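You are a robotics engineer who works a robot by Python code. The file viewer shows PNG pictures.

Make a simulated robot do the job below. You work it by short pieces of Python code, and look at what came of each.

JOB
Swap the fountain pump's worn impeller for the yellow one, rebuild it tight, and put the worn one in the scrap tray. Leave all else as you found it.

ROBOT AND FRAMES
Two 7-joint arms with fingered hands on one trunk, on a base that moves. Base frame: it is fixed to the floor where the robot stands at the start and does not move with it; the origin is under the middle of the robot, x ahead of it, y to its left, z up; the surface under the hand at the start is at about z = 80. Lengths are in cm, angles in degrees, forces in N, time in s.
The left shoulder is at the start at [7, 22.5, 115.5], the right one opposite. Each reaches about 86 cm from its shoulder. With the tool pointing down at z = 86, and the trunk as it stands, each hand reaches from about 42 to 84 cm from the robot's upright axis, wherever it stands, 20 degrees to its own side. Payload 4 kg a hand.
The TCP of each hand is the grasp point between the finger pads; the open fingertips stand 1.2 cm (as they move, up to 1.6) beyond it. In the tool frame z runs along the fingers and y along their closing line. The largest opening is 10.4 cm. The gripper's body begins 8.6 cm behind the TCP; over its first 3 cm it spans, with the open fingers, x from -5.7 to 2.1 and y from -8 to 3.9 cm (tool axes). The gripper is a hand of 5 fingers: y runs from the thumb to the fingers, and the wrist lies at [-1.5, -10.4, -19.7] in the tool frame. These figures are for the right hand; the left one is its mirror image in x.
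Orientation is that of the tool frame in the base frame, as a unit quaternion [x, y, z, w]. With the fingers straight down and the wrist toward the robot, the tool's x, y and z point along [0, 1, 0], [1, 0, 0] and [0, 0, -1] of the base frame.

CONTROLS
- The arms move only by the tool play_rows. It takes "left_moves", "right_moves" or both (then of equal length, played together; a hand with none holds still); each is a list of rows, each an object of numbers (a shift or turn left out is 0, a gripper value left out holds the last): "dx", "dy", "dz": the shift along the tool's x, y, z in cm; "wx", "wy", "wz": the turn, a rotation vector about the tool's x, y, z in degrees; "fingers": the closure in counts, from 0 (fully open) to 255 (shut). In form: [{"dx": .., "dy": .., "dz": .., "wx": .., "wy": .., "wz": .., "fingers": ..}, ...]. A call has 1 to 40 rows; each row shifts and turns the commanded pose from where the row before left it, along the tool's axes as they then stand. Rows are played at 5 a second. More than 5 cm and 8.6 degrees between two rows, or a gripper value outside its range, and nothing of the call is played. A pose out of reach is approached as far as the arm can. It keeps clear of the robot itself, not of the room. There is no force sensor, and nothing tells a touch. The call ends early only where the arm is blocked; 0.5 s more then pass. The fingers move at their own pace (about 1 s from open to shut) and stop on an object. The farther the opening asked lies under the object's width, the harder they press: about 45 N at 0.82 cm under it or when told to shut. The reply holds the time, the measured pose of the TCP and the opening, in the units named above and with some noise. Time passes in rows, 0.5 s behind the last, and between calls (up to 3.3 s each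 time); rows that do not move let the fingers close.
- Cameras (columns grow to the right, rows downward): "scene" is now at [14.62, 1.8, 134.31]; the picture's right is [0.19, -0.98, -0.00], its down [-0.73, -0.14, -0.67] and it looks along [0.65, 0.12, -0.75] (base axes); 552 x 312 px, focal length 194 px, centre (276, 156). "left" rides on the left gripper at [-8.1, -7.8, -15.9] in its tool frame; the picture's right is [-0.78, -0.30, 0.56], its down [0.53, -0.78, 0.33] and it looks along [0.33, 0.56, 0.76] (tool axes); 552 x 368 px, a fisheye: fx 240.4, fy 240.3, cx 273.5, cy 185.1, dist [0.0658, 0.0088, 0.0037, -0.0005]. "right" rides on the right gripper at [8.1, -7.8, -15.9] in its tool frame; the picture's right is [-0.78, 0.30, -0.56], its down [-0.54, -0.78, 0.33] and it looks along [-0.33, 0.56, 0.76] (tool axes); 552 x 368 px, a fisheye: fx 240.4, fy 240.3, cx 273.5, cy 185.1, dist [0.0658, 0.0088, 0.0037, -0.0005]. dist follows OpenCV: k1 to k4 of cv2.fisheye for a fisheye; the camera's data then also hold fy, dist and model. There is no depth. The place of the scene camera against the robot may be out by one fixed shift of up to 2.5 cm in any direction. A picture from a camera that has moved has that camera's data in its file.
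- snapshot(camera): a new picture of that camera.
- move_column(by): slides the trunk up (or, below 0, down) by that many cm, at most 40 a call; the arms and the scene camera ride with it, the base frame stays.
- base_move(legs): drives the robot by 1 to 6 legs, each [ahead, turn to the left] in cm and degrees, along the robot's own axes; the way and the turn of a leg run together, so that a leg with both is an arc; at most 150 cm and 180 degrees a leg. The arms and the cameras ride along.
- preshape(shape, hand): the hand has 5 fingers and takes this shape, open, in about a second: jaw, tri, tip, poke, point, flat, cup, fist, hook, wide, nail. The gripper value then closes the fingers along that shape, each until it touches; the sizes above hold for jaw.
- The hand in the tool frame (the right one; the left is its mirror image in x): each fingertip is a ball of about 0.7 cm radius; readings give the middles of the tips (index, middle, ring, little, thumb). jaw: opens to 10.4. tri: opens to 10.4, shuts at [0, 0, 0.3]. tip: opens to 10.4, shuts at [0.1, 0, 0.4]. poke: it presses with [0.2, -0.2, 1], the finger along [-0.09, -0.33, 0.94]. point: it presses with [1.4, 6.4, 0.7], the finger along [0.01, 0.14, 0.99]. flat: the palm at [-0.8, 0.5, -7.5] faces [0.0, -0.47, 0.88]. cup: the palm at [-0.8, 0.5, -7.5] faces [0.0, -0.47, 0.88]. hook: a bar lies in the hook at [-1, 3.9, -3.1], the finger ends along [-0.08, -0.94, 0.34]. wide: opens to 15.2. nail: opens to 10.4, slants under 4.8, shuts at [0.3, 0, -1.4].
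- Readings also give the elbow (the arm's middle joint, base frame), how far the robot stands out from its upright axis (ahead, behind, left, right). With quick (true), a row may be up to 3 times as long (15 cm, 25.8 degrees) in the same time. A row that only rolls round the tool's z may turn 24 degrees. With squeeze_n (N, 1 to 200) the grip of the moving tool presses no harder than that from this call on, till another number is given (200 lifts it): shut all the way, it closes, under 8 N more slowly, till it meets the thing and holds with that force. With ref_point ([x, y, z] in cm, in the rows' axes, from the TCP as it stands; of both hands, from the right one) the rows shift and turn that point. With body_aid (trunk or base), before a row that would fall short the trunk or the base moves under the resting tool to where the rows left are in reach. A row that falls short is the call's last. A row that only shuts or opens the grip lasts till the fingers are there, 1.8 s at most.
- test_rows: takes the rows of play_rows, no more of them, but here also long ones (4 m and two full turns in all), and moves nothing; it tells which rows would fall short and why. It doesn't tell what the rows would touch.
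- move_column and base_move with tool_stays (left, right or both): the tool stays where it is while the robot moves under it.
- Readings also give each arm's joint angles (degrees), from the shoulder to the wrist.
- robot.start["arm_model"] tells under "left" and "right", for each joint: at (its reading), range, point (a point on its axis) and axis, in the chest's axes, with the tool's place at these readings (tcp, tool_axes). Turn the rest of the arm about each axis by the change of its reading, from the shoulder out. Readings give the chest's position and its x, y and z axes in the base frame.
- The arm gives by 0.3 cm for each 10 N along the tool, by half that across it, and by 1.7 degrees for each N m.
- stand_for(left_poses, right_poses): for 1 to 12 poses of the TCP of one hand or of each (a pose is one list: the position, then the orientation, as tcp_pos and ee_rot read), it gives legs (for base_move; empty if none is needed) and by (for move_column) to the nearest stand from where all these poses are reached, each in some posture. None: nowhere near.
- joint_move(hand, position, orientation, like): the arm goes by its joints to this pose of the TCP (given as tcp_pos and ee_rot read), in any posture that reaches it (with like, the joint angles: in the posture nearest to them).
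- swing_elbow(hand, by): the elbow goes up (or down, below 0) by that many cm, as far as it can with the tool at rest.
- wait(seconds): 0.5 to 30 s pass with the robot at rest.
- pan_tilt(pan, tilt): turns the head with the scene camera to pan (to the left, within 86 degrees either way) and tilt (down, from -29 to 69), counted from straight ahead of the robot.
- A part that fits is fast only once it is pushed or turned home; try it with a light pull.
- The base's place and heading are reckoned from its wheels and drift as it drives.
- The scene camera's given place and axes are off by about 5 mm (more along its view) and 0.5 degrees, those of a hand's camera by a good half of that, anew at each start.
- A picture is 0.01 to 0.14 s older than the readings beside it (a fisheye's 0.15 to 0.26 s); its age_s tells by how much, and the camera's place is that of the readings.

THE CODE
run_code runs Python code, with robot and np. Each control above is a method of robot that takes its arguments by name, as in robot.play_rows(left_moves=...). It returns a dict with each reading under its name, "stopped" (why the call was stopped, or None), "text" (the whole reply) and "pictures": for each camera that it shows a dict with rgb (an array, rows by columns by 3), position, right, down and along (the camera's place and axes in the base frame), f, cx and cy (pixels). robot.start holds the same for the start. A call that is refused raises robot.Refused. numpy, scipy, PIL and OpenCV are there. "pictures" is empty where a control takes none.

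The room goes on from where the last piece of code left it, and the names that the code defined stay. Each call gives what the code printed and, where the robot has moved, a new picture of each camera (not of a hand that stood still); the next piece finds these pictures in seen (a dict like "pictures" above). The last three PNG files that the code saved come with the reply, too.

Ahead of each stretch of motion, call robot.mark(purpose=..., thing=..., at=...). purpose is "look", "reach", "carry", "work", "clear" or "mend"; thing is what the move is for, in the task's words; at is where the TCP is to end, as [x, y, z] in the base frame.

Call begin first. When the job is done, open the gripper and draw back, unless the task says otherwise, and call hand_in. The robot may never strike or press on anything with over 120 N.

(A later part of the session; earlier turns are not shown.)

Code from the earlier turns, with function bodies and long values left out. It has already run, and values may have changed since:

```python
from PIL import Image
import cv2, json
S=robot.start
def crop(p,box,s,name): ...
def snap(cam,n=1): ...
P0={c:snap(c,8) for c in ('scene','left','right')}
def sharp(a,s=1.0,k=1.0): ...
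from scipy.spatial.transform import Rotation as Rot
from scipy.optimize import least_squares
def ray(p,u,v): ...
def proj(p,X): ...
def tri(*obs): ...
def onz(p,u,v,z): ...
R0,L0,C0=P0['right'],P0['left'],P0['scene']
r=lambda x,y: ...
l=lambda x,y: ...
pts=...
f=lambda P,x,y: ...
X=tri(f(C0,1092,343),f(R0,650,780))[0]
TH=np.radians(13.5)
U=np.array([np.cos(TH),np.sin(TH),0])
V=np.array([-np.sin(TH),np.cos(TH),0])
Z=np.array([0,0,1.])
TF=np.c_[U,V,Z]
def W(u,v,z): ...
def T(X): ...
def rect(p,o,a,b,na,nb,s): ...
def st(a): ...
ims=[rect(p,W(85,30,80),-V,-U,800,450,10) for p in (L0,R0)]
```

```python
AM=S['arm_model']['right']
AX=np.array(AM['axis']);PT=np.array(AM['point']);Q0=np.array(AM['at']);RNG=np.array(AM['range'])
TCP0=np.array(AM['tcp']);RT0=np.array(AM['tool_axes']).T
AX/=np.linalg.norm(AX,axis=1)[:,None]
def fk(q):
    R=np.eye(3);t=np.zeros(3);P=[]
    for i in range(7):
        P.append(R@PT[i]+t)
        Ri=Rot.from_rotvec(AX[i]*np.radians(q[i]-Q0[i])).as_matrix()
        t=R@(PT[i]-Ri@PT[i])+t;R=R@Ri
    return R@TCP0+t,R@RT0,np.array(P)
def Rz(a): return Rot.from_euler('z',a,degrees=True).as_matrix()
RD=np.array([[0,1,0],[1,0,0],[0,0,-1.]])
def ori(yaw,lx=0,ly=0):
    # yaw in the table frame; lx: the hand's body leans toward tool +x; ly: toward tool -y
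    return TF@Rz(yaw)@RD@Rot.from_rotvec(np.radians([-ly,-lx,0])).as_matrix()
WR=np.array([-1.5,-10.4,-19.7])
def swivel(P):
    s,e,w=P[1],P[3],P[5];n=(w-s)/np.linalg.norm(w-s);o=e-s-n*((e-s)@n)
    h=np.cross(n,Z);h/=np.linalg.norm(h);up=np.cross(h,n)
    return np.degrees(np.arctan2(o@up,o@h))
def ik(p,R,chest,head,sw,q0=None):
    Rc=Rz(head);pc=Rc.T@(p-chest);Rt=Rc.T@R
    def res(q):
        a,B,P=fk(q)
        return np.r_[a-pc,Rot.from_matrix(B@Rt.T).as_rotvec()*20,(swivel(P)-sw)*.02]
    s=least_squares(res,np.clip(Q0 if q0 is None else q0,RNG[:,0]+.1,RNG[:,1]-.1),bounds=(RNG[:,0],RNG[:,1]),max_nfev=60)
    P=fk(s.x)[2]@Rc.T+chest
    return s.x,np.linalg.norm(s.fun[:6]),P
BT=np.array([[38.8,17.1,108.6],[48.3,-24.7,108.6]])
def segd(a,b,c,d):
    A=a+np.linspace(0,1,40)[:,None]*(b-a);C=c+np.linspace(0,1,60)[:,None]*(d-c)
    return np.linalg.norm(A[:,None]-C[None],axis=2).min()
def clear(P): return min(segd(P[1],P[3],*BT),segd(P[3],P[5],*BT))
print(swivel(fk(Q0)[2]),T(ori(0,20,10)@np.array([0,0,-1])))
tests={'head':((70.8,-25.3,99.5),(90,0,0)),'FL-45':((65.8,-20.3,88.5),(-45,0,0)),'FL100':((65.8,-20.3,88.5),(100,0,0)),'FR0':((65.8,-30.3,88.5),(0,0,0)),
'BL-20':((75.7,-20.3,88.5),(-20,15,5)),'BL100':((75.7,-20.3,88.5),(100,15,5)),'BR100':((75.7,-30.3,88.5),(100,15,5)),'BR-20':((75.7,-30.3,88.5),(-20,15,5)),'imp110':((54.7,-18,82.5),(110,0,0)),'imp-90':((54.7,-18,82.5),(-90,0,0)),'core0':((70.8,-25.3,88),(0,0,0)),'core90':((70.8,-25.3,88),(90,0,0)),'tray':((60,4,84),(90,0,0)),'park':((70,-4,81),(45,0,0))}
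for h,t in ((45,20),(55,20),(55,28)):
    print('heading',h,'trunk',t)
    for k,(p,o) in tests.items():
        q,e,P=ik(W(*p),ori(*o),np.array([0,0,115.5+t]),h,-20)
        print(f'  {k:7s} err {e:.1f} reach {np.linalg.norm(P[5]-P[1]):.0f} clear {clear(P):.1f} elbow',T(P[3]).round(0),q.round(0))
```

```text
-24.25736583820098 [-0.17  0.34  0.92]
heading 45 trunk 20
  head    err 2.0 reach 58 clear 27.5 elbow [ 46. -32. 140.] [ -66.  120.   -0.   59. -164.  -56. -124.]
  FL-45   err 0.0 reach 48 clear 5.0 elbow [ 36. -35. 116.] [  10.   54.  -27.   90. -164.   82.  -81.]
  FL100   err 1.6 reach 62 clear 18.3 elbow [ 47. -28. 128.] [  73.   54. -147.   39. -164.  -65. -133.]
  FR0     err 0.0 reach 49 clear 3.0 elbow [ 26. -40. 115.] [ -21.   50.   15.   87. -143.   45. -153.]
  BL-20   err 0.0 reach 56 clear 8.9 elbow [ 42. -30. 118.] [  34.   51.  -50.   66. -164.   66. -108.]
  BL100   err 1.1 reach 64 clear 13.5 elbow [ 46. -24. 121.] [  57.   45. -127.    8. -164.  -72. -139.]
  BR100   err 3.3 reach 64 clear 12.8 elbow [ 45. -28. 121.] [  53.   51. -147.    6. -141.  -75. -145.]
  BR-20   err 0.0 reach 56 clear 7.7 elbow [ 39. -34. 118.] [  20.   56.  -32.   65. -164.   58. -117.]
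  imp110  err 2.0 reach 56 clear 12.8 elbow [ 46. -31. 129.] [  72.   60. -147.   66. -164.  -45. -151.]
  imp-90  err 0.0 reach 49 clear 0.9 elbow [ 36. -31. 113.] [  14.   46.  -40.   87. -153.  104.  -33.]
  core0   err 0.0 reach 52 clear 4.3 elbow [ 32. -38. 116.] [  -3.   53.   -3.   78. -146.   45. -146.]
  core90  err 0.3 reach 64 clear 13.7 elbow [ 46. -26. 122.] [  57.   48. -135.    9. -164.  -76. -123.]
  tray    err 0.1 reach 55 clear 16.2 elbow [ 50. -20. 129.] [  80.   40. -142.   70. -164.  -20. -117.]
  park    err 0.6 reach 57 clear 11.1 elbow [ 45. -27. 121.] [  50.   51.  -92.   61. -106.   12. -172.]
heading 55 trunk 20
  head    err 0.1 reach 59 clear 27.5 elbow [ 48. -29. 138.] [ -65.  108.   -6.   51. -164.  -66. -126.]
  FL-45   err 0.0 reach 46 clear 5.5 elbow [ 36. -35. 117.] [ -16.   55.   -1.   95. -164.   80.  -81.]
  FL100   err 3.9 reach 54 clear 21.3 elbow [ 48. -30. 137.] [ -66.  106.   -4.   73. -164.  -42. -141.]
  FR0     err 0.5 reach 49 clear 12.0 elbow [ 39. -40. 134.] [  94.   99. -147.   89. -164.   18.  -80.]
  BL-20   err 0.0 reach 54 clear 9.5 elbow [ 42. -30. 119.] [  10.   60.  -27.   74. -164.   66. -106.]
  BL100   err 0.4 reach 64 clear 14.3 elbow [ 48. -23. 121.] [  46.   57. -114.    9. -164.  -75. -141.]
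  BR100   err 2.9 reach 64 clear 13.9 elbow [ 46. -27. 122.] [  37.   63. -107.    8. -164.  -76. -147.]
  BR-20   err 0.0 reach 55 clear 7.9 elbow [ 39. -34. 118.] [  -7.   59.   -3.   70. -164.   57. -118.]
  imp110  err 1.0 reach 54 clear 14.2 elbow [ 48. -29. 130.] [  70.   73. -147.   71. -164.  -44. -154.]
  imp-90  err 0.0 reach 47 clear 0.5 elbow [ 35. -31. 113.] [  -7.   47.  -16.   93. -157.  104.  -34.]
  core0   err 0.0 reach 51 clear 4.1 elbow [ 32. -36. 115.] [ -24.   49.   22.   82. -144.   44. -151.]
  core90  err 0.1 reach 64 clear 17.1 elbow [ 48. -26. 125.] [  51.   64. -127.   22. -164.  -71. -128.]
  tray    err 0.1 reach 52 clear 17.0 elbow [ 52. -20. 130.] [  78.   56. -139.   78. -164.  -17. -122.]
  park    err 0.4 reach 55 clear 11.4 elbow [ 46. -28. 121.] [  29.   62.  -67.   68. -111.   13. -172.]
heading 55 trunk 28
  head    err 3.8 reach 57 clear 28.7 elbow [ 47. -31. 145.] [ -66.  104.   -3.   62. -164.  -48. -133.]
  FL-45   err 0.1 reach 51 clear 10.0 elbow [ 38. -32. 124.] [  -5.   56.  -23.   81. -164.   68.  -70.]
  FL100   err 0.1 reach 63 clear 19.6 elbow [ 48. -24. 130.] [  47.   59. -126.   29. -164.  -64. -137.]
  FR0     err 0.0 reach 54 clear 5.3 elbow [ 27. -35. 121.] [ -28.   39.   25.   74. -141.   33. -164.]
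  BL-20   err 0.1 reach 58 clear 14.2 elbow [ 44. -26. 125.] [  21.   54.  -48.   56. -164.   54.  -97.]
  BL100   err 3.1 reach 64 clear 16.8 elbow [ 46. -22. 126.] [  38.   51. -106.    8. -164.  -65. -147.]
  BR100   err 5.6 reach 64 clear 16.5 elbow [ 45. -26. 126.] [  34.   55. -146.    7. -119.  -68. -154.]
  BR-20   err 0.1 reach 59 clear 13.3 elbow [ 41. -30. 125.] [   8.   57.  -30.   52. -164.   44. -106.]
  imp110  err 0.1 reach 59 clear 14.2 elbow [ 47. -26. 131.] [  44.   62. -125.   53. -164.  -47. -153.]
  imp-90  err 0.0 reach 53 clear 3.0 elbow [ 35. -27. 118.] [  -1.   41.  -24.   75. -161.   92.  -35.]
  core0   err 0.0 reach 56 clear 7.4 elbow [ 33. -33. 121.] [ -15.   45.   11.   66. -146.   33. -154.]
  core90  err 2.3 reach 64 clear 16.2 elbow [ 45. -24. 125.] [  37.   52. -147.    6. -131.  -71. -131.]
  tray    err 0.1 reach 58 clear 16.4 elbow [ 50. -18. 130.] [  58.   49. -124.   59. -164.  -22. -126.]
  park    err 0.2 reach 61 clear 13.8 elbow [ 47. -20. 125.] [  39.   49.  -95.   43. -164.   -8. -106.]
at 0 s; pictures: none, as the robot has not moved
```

```python
AM=S['arm_model']['left']
AX=np.array(AM['axis']);PT=np.array(AM['point']);Q0=np.array(AM['at']);RNG=np.array(AM['range'])
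TCP0=np.array(AM['tcp']);RT0=np.array(AM['tool_axes']).T
AX/=np.linalg.norm(AX,axis=1)[:,None]
def swivel(P):
    s,e,w=P[1],P[3],P[5];n=(w-s)/np.linalg.norm(w-s);o=e-s-n*((e-s)@n)
    h=np.cross(Z,n);h/=np.linalg.norm(h);up=np.cross(n,h)
    return np.degrees(np.arctan2(o@up,o@h))
print(swivel(fk(Q0)[2]))
tests={'head':((70.8,-25.3,99.5),(-90,0,0)),'FL45':((65.8,-20.3,88.5),(45,0,0)),'FL-100':((65.8,-20.3,88.5),(-100,0,0)),'FR20':((65.8,-30.3,88.5),(20,0,0)),'FR-100':((65.8,-30.3,88.5),(-100,0,0)),
'BL20':((75.7,-20.3,88.5),(20,-15,5)),'BL-100':((75.7,-20.3,88.5),(-100,-15,5)),'BR-100':((75.7,-30.3,88.5),(-100,-15,5)),'BR20':((75.7,-30.3,88.5),(20,-15,5)),'imp-110':((54.7,-18,82.5),(-110,0,0)),'core0':((70.8,-25.3,88),(0,0,0)),'core-90':((70.8,-25.3,88),(-90,0,0)),'tray':((60,4,84),(-90,0,0)),'park':((70,-4,81),(-45,0,0))}
for h,t in ((-46,15),(-46,22),(-58,22)):
    print('heading',h,'trunk',t)
    for k,(p,o) in tests.items():
        q,e,P=ik(W(*p),ori(*o),np.array([0,0,115.5+t]),h,-20)
        print(f'  {k:7s} err {e:.1f} reach {np.linalg.norm(P[5]-P[1]):.0f} clear {clear(P):.1f} elbow',T(P[3]).round(0),q.round(0))
```

```text
-36.16871337055527
heading -46 trunk 15
  head    err 0.0 reach 55 clear 14.0 elbow [ 54.  10. 119.] [ 39.  62. -33.  71.  89. -62. -39.]
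  FL45    err 0.0 reach 52 clear 8.7 elbow [ 51.   3. 113.] [  39.   47.  -50.   79.   29. -105.  124.]
  FL-100  err 0.0 reach 54 clear 9.7 elbow [ 50.  14. 113.] [ 15.  57. -17.  74.  90. -58. -56.]
  FR20    err 0.0 reach 55 clear 8.9 elbow [ 50.  -2. 114.] [ 48.  39. -58.  70.  24. -91. 106.]
  FR-100  err 0.0 reach 57 clear 10.0 elbow [ 52.   5. 114.] [ 39.  50. -41.  60.  91. -54. -53.]
  BL20    err 0.0 reach 59 clear 9.6 elbow [ 51.  -1. 114.] [ 48.  42. -52.  54.  19. -89.  85.]
  BL-100  err 0.0 reach 58 clear 9.8 elbow [ 51.  11. 114.] [ 23.  57. -21.  58.  98. -49. -80.]
  BR-100  err 0.0 reach 61 clear 10.7 elbow [ 52.   2. 115.] [ 45.  48. -43.  43. 100. -45. -79.]
  BR20    err 0.6 reach 64 clear 10.2 elbow [ 45. -16. 118.] [ 66.  16. -59.   7.  17. -72.  80.]
  imp-110 err 0.0 reach 48 clear 8.2 elbow [ 45.  18. 110.] [ -4.  52. -10.  89.  83. -55. -58.]
  core0   err 0.0 reach 53 clear 8.6 elbow [ 51.   5. 113.] [ 35.  49. -44.  77.  22. -75.  83.]
  core-90 err 0.0 reach 58 clear 10.0 elbow [ 52.   7. 114.] [ 34.  53. -34.  58.  90. -53. -52.]
  tray    err 0.2 reach 48 clear 19.0 elbow [ 47.  28. 128.] [  97.  105. -147.   91.  -26.   25.   79.]
  park    err 0.0 reach 50 clear 11.9 elbow [ 41.  24. 109.] [-22.  47.  17.  83.  53. -39.  -3.]
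heading -46 trunk 22
  head    err 0.0 reach 56 clear 17.7 elbow [ 52.   9. 123.] [ 35.  57. -33.  64.  89. -56. -46.]
  FL45    err 0.0 reach 55 clear 11.5 elbow [ 49.   2. 118.] [ 37.  41. -51.  68.  25. -95. 125.]
  FL-100  err 0.0 reach 57 clear 12.3 elbow [ 49.  11. 118.] [ 18.  52. -22.  62.  92. -53. -66.]
  FR20    err 0.0 reach 58 clear 11.0 elbow [ 48.  -4. 118.] [ 45.  34. -60.  58.  21. -82. 107.]
  FR-100  err 0.0 reach 60 clear 13.5 elbow [ 50.   2. 119.] [ 39.  43. -44.  46.  95. -50. -65.]
  BL20    err 0.0 reach 62 clear 12.8 elbow [ 49.  -5. 119.] [ 48.  34. -54.  37.  16. -77.  86.]
  BL-100  err 0.0 reach 61 clear 13.3 elbow [ 50.   8. 119.] [ 28.  50. -27.  42. 106. -46. -95.]
  BR-100  err 0.0 reach 64 clear 15.2 elbow [ 50.  -6. 122.] [  53.   34.  -50.   10.  119.  -46. -107.]
  BR20    err 2.7 reach 64 clear 12.5 elbow [ 44. -15. 122.] [ 60.  16. -58.   7.  15. -63.  85.]
  imp-110 err 0.0 reach 53 clear 7.3 elbow [ 44.  15. 114.] [  1.  47. -17.  76.  85. -50. -69.]
  core0   err 0.0 reach 56 clear 11.6 elbow [ 49.   3. 117.] [ 34.  43. -46.  65.  17. -66.  85.]
  core-90 err 0.0 reach 61 clear 13.7 elbow [ 50.   4. 119.] [ 36.  46. -38.  42.  96. -48. -65.]
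  tray    err 0.0 reach 52 clear 14.4 elbow [ 35.  26. 115.] [-32.  38.  30.  79. -92.  59. 100.]
  park    err 0.0 reach 55 clear 10.2 elbow [ 41.  21. 114.] [-15.  44.   8.  69.  58. -30. -12.]
heading -58 trunk 22
  head    err 0.0 reach 54 clear 17.0 elbow [ 52.   8. 122.] [ -2.  63.   7.  72.  88. -58. -46.]
  FL45    err 0.0 reach 52 clear 11.3 elbow [ 49.   2. 117.] [ 13.  51. -25.  78.  23. -97. 125.]
  FL-100  err 0.0 reach 55 clear 11.3 elbow [ 48.  10. 118.] [-11.  52.  10.  68.  91. -56. -68.]
  FR20    err 0.0 reach 54 clear 11.5 elbow [ 49.  -3. 117.] [ 27.  47. -39.  71.  19. -85. 108.]
  FR-100  err 0.0 reach 58 clear 12.9 elbow [ 50.   2. 118.] [ 14.  53. -15.  58.  92. -51. -63.]
  BL20    err 0.0 reach 59 clear 12.6 elbow [ 50.  -3. 118.] [ 27.  48. -32.  53.  14. -82.  87.]
  BL-100  err 0.0 reach 60 clear 12.5 elbow [ 50.   7. 118.] [ -0.  54.   5.  49. -76.  48.  85.]
  BR-100  err 0.0 reach 62 clear 14.2 elbow [ 51.  -1. 119.] [ 25.  52. -21.  37. 107. -43. -93.]
  BR20    err 0.3 reach 64 clear 12.9 elbow [ 45. -19. 122.] [ 56.  28. -49.   7.  15. -66.  83.]
  imp-110 err 0.0 reach 51 clear 5.8 elbow [ 43.  14. 114.] [-21.  42.  11.  81. -96.  52. 107.]
  core0   err 0.0 reach 53 clear 11.2 elbow [ 49.   4. 117.] [  9.  51. -19.  75.  15. -67.  84.]
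  core-90 err 0.0 reach 59 clear 13.0 elbow [ 50.   4. 118.] [  9.  54.  -7.  53.  93. -49. -63.]
  tray    err 0.0 reach 53 clear 12.3 elbow [ 34.  23. 115.] [-41.  28.  48.  77. -91.  63.  93.]
  park    err 0.0 reach 55 clear 8.0 elbow [ 39.  18. 114.] [-30.  36.  31.  71.  64. -32. -24.]
at 0 s; pictures: none, as the robot has not moved
```

```python
robot.mark(purpose='look',thing='instruction board and the room for the turn',at=[57.4,12.3,108.9])
o=robot.pan_tilt(pan=-62,tilt=50)
print(o['text'])
C1=snap('scene',8)
print({k:v for k,v in C1.items() if k!='rgb'})
bBL=np.array([29.06,14.76,80.]);bBR=np.array([38.51,-26.62,80]);bTL=np.array([38.79,17.12,108.55])
a=(bBR-bBL)/np.linalg.norm(bBR-bBL);b=(bBL-bTL)/np.linalg.norm(bBL-bTL)
Image.fromarray(rect(C1,bTL-a*1-b*1,a,b,1400,1020,31)).save('a.png')
crop(C1,(0,0,552,312),2.5,'b.png')
```

```text
time: 1.9
left_tcp_pos: [57.39, 12.26, 108.92]
left_ee_rot: [0.707, 0.707, 0.0, 0.0]
left_gripper_width: 10.35
left_shape: jaw
left_fingertips: [[-0.63, 5.77, 0.28], [1.15, 5.84, 0.37], [2.73, 6.0, -0.04], [4.21, 5.69, -1.87], [0.04, -5.87, 0.16]]
left_joint angles: [75.3, 26.1, -45.5, 103.2, 46.8, -110.1, 50.4]
left_elbow: [36.53, 35.79, 109.3]
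right_tcp_pos: [54.84, -26.68, 104.35]
right_ee_rot: [0.708, 0.707, 0.0, 0.001]
right_gripper_width: 10.37
right_shape: jaw
right_fingertips: [[0.51, 5.79, 0.27], [-1.17, 5.87, 0.36], [-2.84, 5.89, -0.03], [-4.25, 5.73, -1.95], [0.04, -5.9, 0.23]]
right_joint angles: [70.0, 55.6, -48.2, 112.7, -119.8, 92.3, -135.0]
right_elbow: [25.85, -49.03, 110.0]
trunk travel left (down, up): [-65.0, 29.0]
robot x, y, heading: [-0.03, -0.23, 0.0]
stands out: [65.0, 27.0, 43.4, 56.9]
chest position: [0.11, -0.05, 115.48]
chest axes: [[1.0, 0.0, -0.0002], [0.0, 1.0, 0.0001], [0.0002, -0.0001, 1.0]]
head pan, tilt: [-62.1, 50.0]
{'position': array([  9.5 ,  -8.45, 134.02]), 'right': array([-0.88, -0.47,  0.  ]), 'down': array([-0.36,  0.68, -0.64]), 'along': array([ 0.3 , -0.57, -0.77]), 'f': 194.0, 'cx': 276.0, 'cy': 156.0, 'age_s': 0.097}
at 2 s; pictures: scene, a.png, b.png
```

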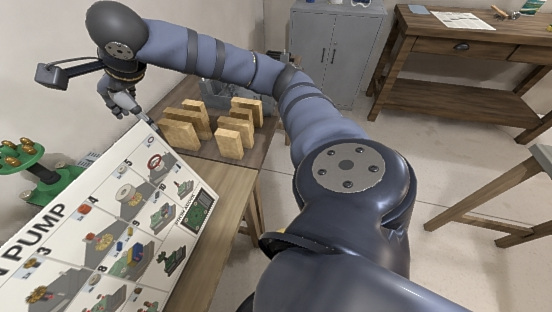

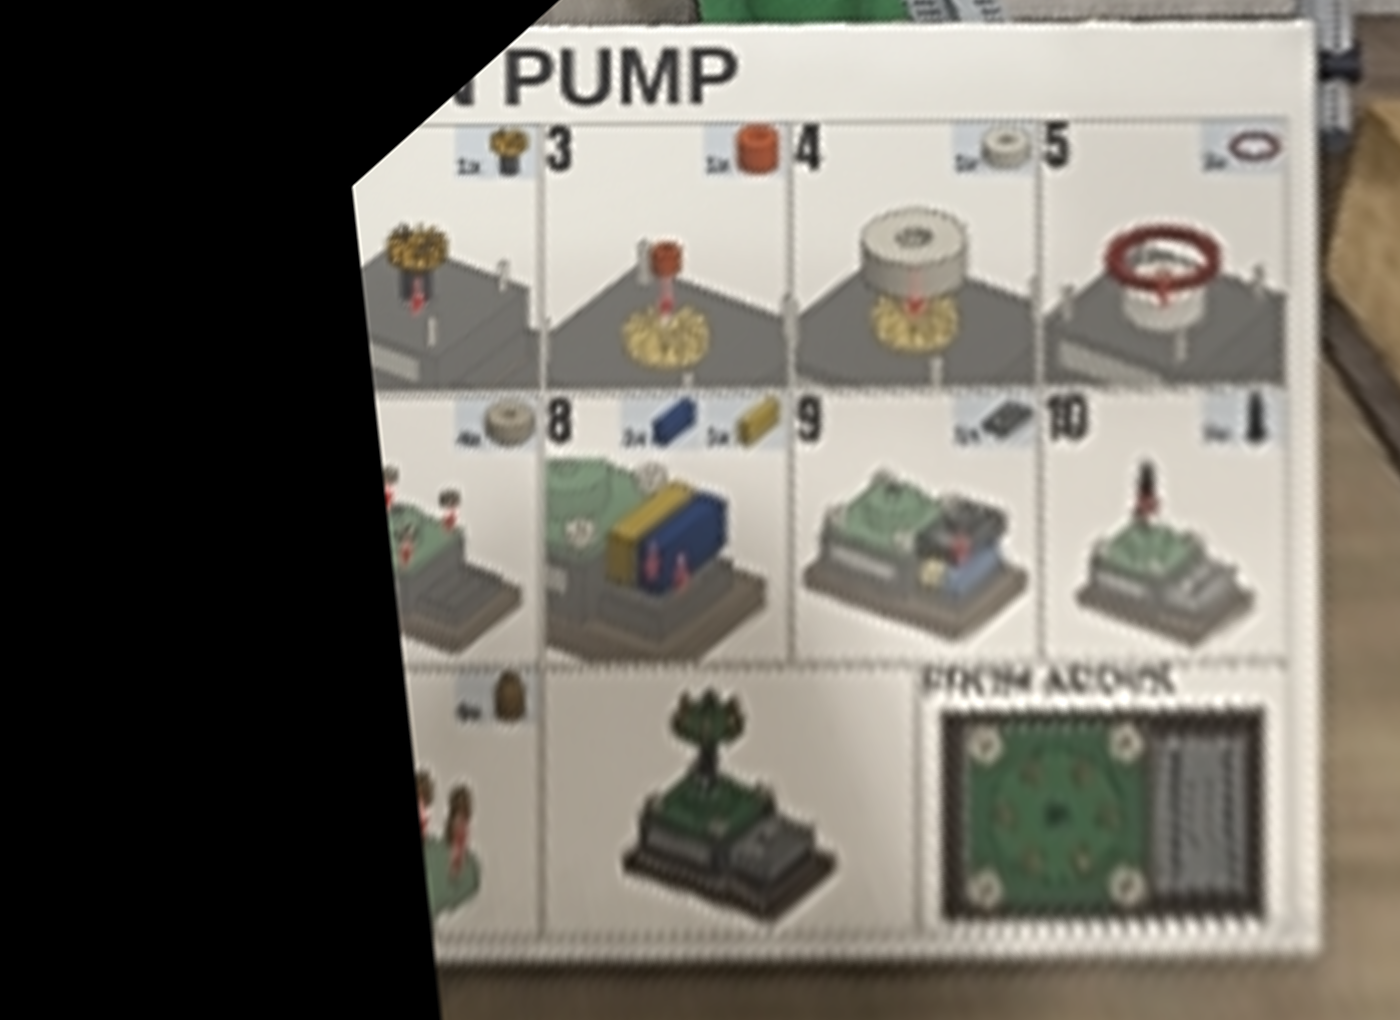

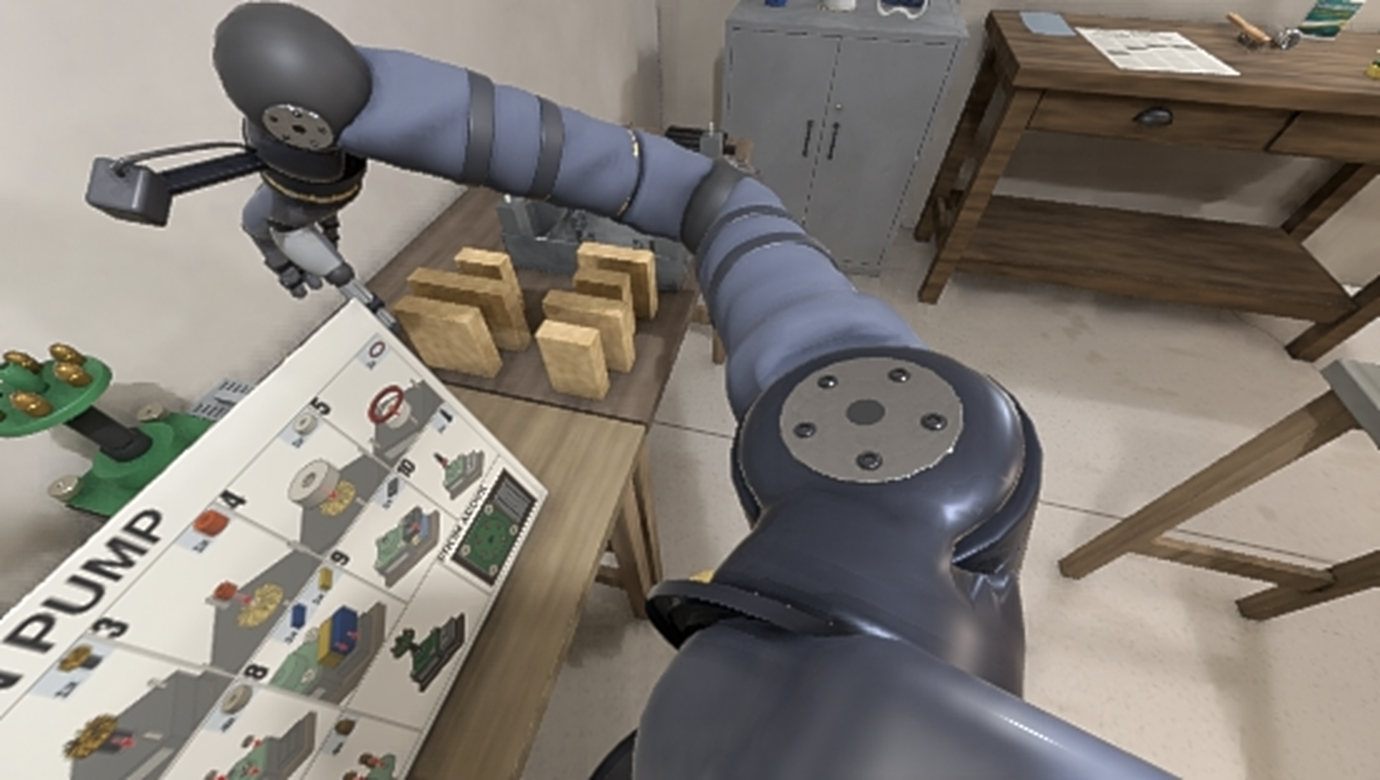

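```python
robot.mark(purpose='reach',thing='fountain pump',at=[46.3,-36,129])
o=robot.move_column(by=20); print(o['stopped'],o['left_tcp_pos'],o['right_tcp_pos'])
o=robot.base_move(legs=[[0,-51]]); print(o['stopped'])
o=robot.pan_tilt(pan=44,tilt=50)
print(o['text'])
```

```text
None [57.45, 12.36, 128.84] [55.06, -26.72, 124.33]
None
time: 9.8
left_tcp_pos: [46.7, -35.39, 128.89]
left_ee_rot: [0.937, 0.349, 0.0, 0.0]
left_gripper_width: 10.35
left_shape: jaw
left_fingertips: [[-0.63, 5.77, 0.28], [1.15, 5.84, 0.37], [2.73, 6.0, -0.04], [4.21, 5.69, -1.87], [0.04, -5.87, 0.16]]
left_joint angles: [75.7, 26.2, -45.6, 103.1, 47.1, -110.2, 50.6]
left_elbow: [51.15, -4.38, 129.03]
right_tcp_pos: [15.8, -58.99, 124.27]
right_ee_rot: [0.937, 0.349, 0.001, 0.001]
right_gripper_width: 10.37
right_shape: jaw
right_fingertips: [[0.51, 5.79, 0.27], [-1.17, 5.87, 0.36], [-2.84, 5.89, -0.03], [-4.25, 5.73, -1.95], [0.04, -5.9, 0.23]]
right_joint angles: [70.1, 55.4, -48.0, 112.6, -119.7, 92.7, -135.1]
right_elbow: [-19.7, -51.95, 129.95]
trunk travel left (down, up): [-84.8, 9.2]
robot x, y, heading: [-0.09, -0.16, -49.1]
stands out: [65.0, 27.0, 43.4, 56.8]
chest position: [-0.01, -0.06, 135.27]
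chest axes: [[0.6531, -0.7573, -0.0002], [0.7573, 0.6531, 0.0001], [0.0001, -0.0002, 1.0]]
head pan, tilt: [44.0, 49.9]
at 10 s; pictures: scene, right, left
```

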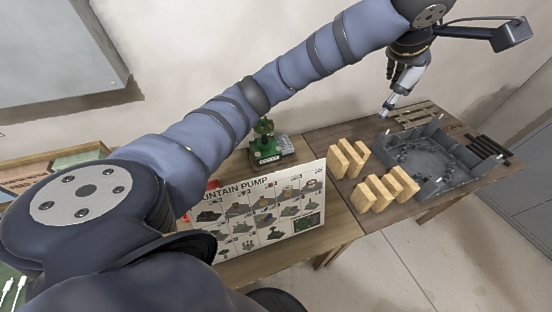

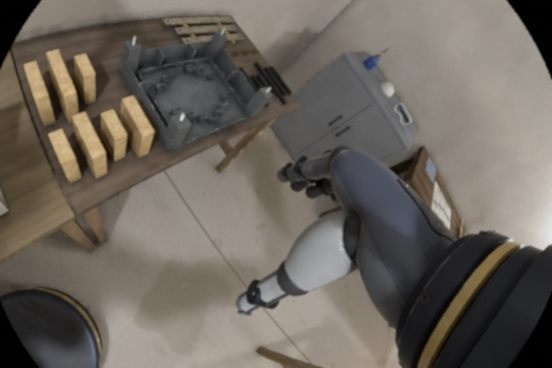

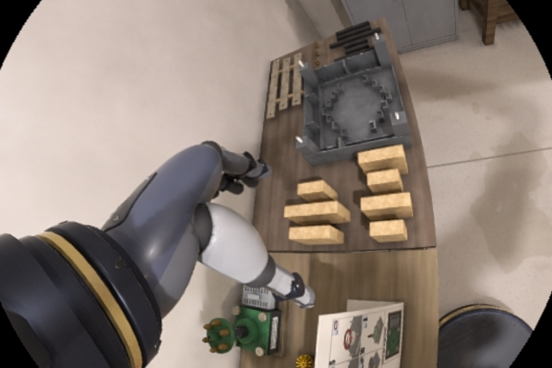

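```python
L1=snap('left',6);C2=snap('scene',6)
def over(p,Xs,box,s,name,col=(255,0,255),r=3):
    im=np.array(Image.fromarray(p['rgb']).crop(box).resize((int((box[2]-box[0])*s),int((box[3]-box[1])*s)),Image.BICUBIC))
    if len(Xs):
        for q in proj(p,np.array(Xs)):
            if np.all(np.isfinite(q)): cv2.circle(im,(int(round((q[0]+.5-box[0])*s-.5)),int(round((q[1]+.5-box[1])*s-.5))),r,col,-1)
    if name: Image.fromarray(im).save(name)
    return im
K=[tri(*v)[0] for v in pts.values()]+list(BT)
over(L1,K,(190,270,370,368),7,'a.png');over(C2,K,(230,105,340,185),9,'b.png')
def pose(o): return np.array(o['left_tcp_pos'],float),Rot.from_quat(o['left_ee_rot']).as_matrix()
CMD=list(pose(o)); LAST=o
def rows_for(poses,fing=None):
    p,R=CMD;rows=[]
    for i,(q,Q) in enumerate(poses):
        d=R.T@(q-p);w=np.degrees(Rot.from_matrix(R.T@Q).as_rotvec())
        row=dict(zip(('dx','dy','dz','wx','wy','wz'),map(float,np.r_[d,w])))
        f=fing[i] if isinstance(fing,(list,np.ndarray)) else fing
        if f is not None: row['fingers']=float(f)
        rows.append(row);p,R=q,Q
    return rows
def path(wps,v=3.5,w=7.5,blend=0.0,start=None,acc=2.0):
    P=[start or CMD]+list(wps);dense=[]
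    for (p,R),(q,Q) in zip(P[:-1],P[1:]):
        rv=Rot.from_matrix(R.T@Q).as_rotvec();L=max(np.linalg.norm(q-p)/v,np.degrees(np.linalg.norm(rv))/w,1e-3)
        dense.append((p,R,q,rv,L))
    cum=np.r_[0,np.cumsum([d[4] for d in dense])];tot=cum[-1]
    def at(s):
        s=min(max(s,0),tot);i=min(np.searchsorted(cum,s,side='right')-1,len(dense)-1);p,R,q,rv,L=dense[i];t=(s-cum[i])/L
        return p+(q-p)*t,R@Rot.from_rotvec(rv*t).as_matrix()
    n=1
    while True:
        vel=np.minimum(1,np.minimum(np.arange(1,n+1),np.arange(n,0,-1))/acc)
        if vel.sum()>=tot-1e-6: break
        n+=1
    ss=np.cumsum(vel)/vel.sum()*tot;out=[]
    for s in ss:
        b=min(blend,s,tot-s)
        if b>1e-6:
            A=[at(s+x) for x in np.linspace(-b,b,7)]
            out.append((np.mean([a[0] for a in A],0),Rot.from_matrix([a[1] for a in A]).mean().as_matrix()))
        else: out.append(at(s))
    return out
def report(o):
    p,R=pose(o)
    print('t',o['time'],'stop',o['stopped'],'tcp',T(p),'err',T(p-CMD[0]),'rot',T(np.degrees(Rot.from_matrix(R@CMD[1].T).as_rotvec())),'w',o['left_gripper_width'],'elbow',T(o['left_elbow']).round(1),'q',o['left_joint angles'],'chest z',o['chest position'][2])
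def play(poses,fing=None,quiet=False,**kw):
    global LAST
    for i in range(0,len(poses),40):
        f=fing[i:i+40] if isinstance(fing,(list,np.ndarray)) else fing
        o=robot.play_rows(left_moves=rows_for(poses[i:i+40],f),**kw);LAST=o
        CMD[:]=poses[i:i+40][-1]
        if o['stopped'] or not quiet: report(o)
        if o['stopped']:
            print(o['text']); CMD[:]=pose(o); raise RuntimeError('stopped')
    return o
def test(poses): return robot.test_rows(left_moves=rows_for(poses[:40]))['text']
def go(*wps,fing=None,v=3.5,w=7.5,blend=1.0,**kw): return play(path(wps,v,w,blend),fing,**kw)
def mark(purpose,thing,p): robot.mark(purpose=purpose,thing=thing,at=[round(float(x),1) for x in p])
print(test(path([(W(67,-26,114),ori(-90))])))
```

```text
every row is in reach
left fingertips at the last pose, as now bent (base frame): [[72.1, -15.5, 113.7], [73.8, -15.2, 113.6], [75.5, -14.9, 114.0], [76.9, -14.2, 115.9], [70.0, -3.9, 113.8]]
at 10 s; pictures: scene, a.png, b.png
```

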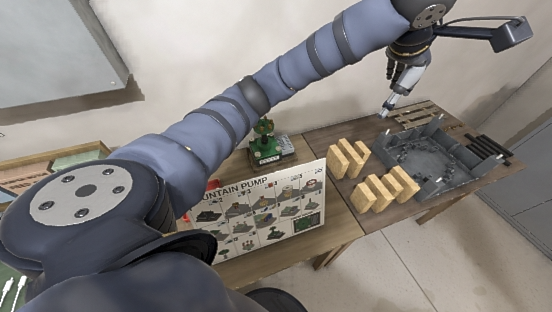

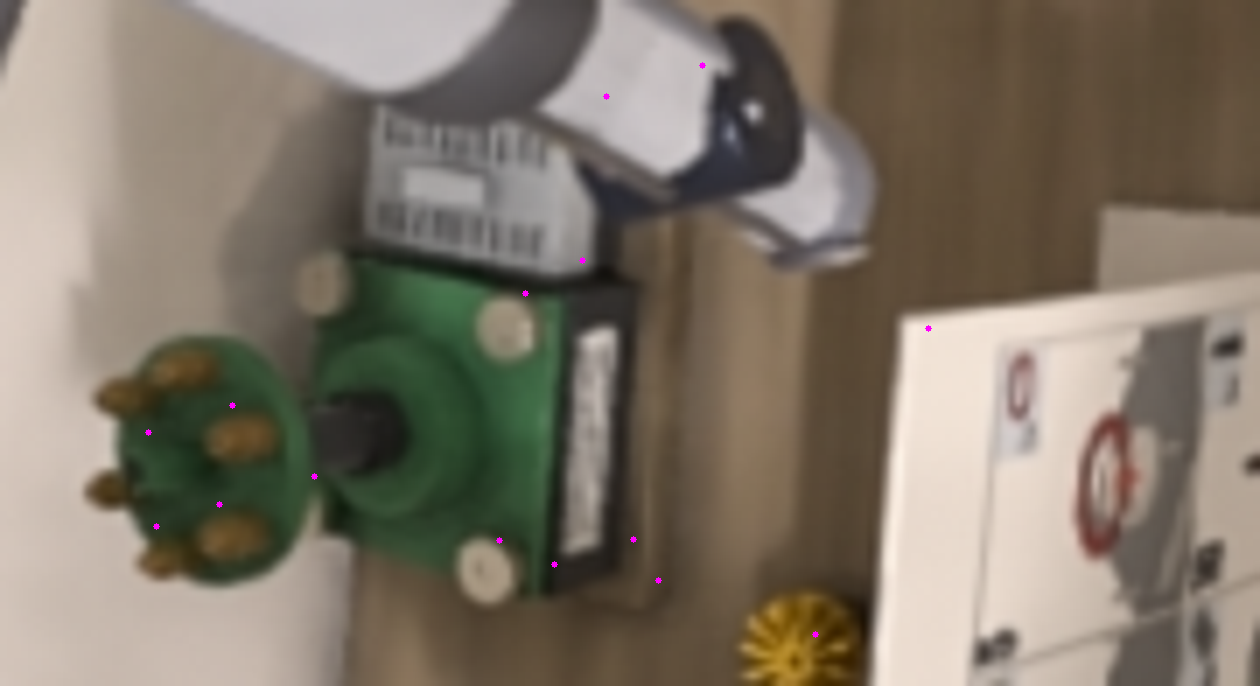

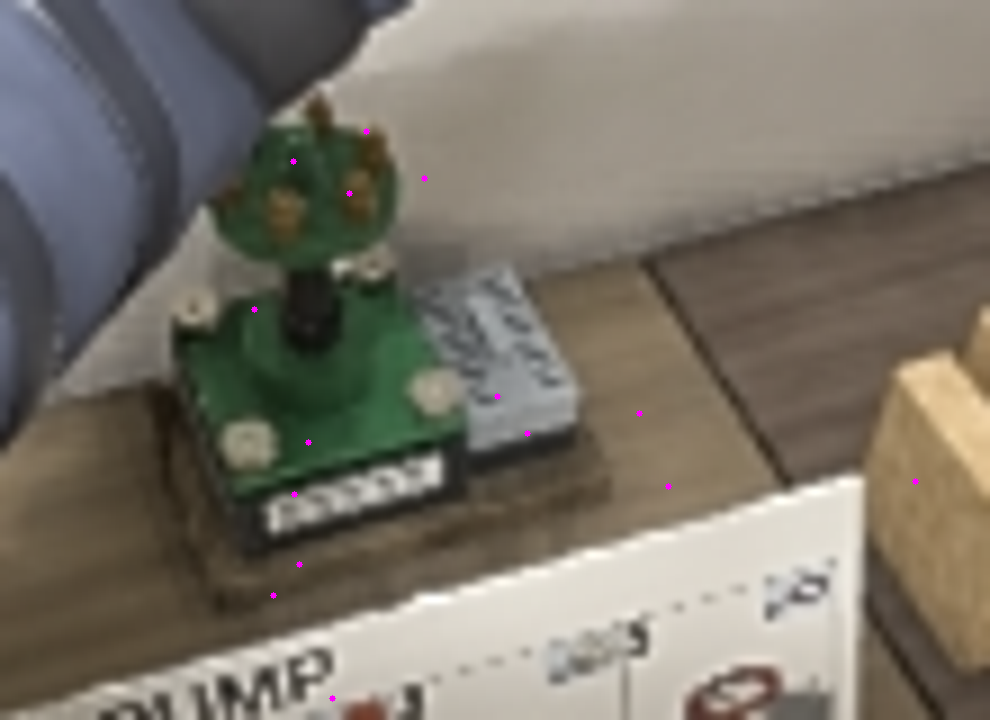

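```python
p=W(65,-25,114)
mark('reach','spray head of the pump',p)
go((p,ori(-90)))
L2=snap('left',6);C3=snap('scene',4)
crop(L2,(0,0,552,368),2.5,'a.png');crop(C3,(150,20,400,220),5,'b.png')
```

```text
t 12.7 stop None tcp [ 65.13 -24.98 113.9 ] err [ 0.13  0.02 -0.1 ] rot [-0.09  0.24 -0.06] w 10.37 elbow [ 54.3  14.  130.6] q [36.6, 79.5, -31.5, 92.0, 95.3, -61.1, -22.5] chest z 135.4
at 13 s; pictures: scene, left, a.png, b.png
```

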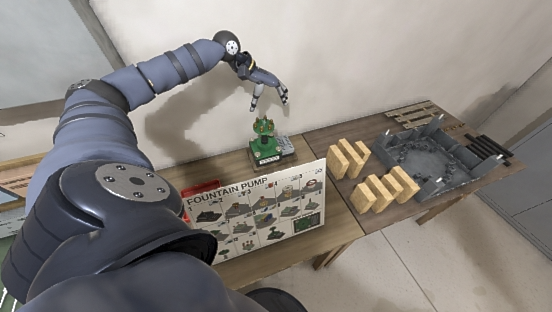

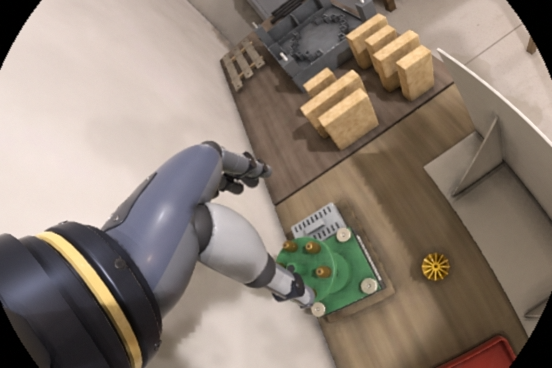

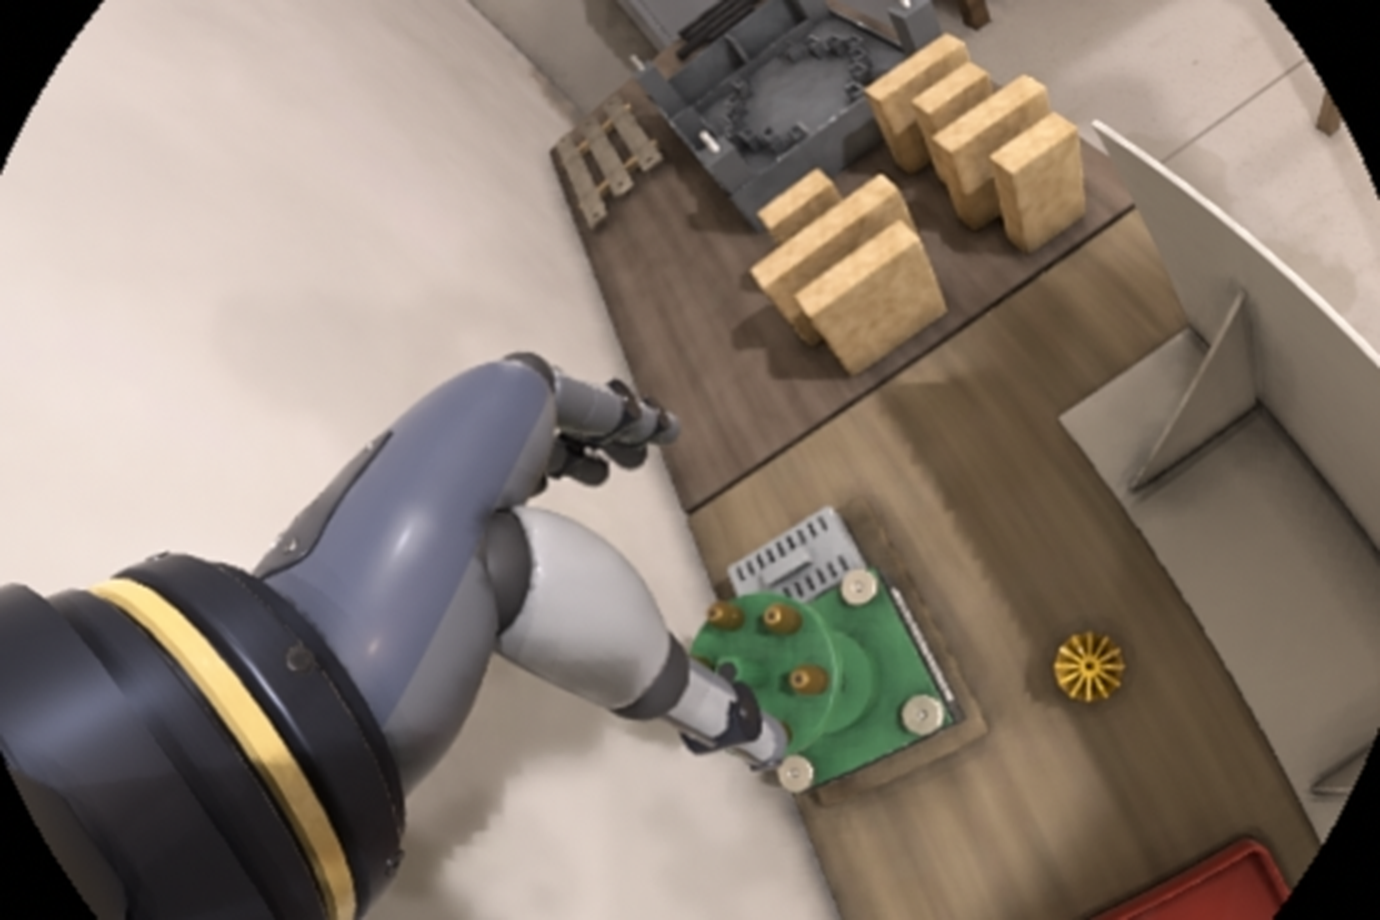

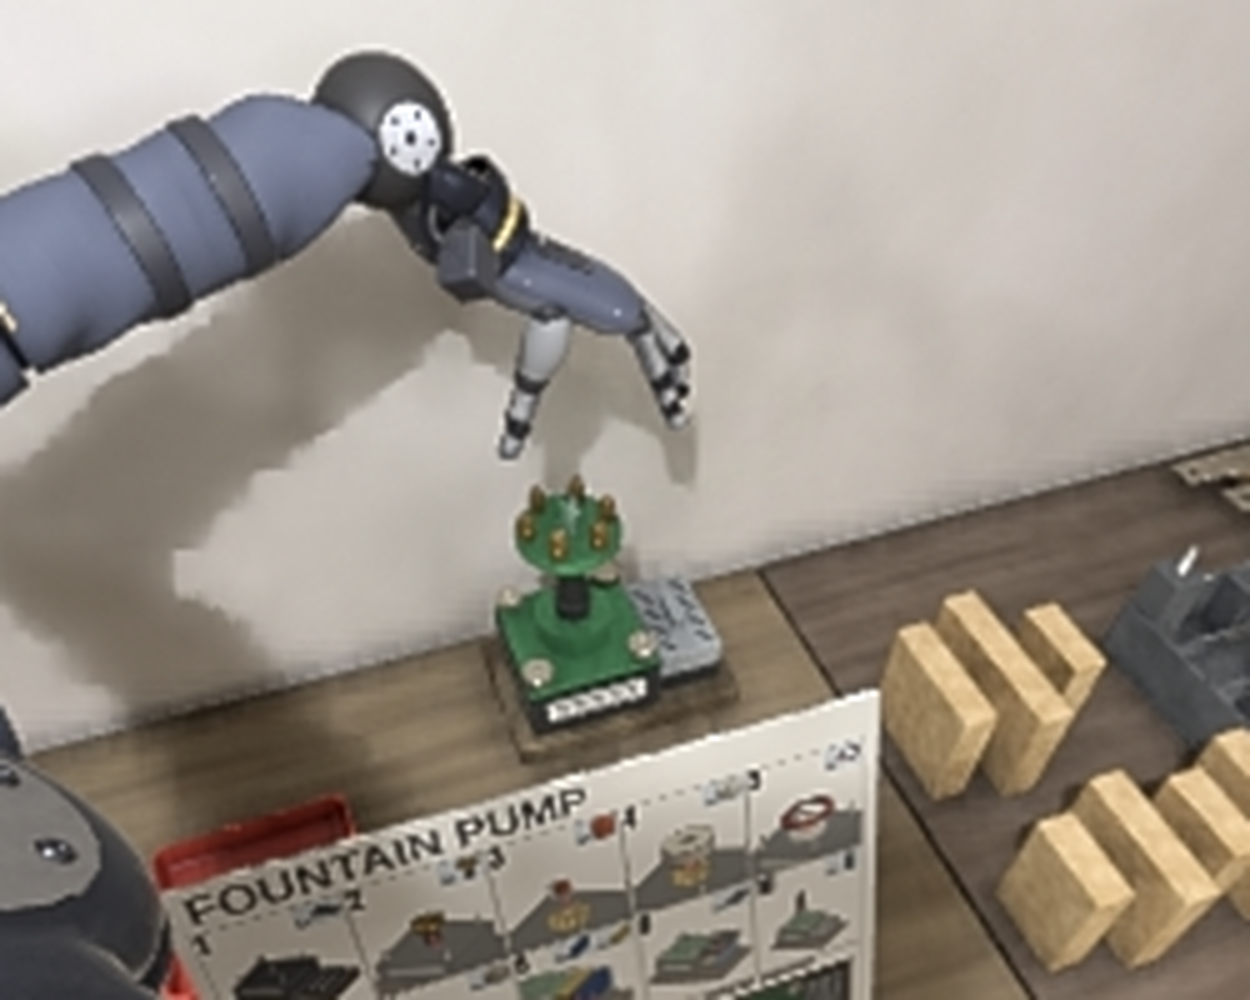

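```python
crop(L2,(265,195,405,330),9,'a.png')
crop(L2,(405,235,465,295),12,'b.png')
```

```text
at 13 s; pictures: a.png, b.png
```

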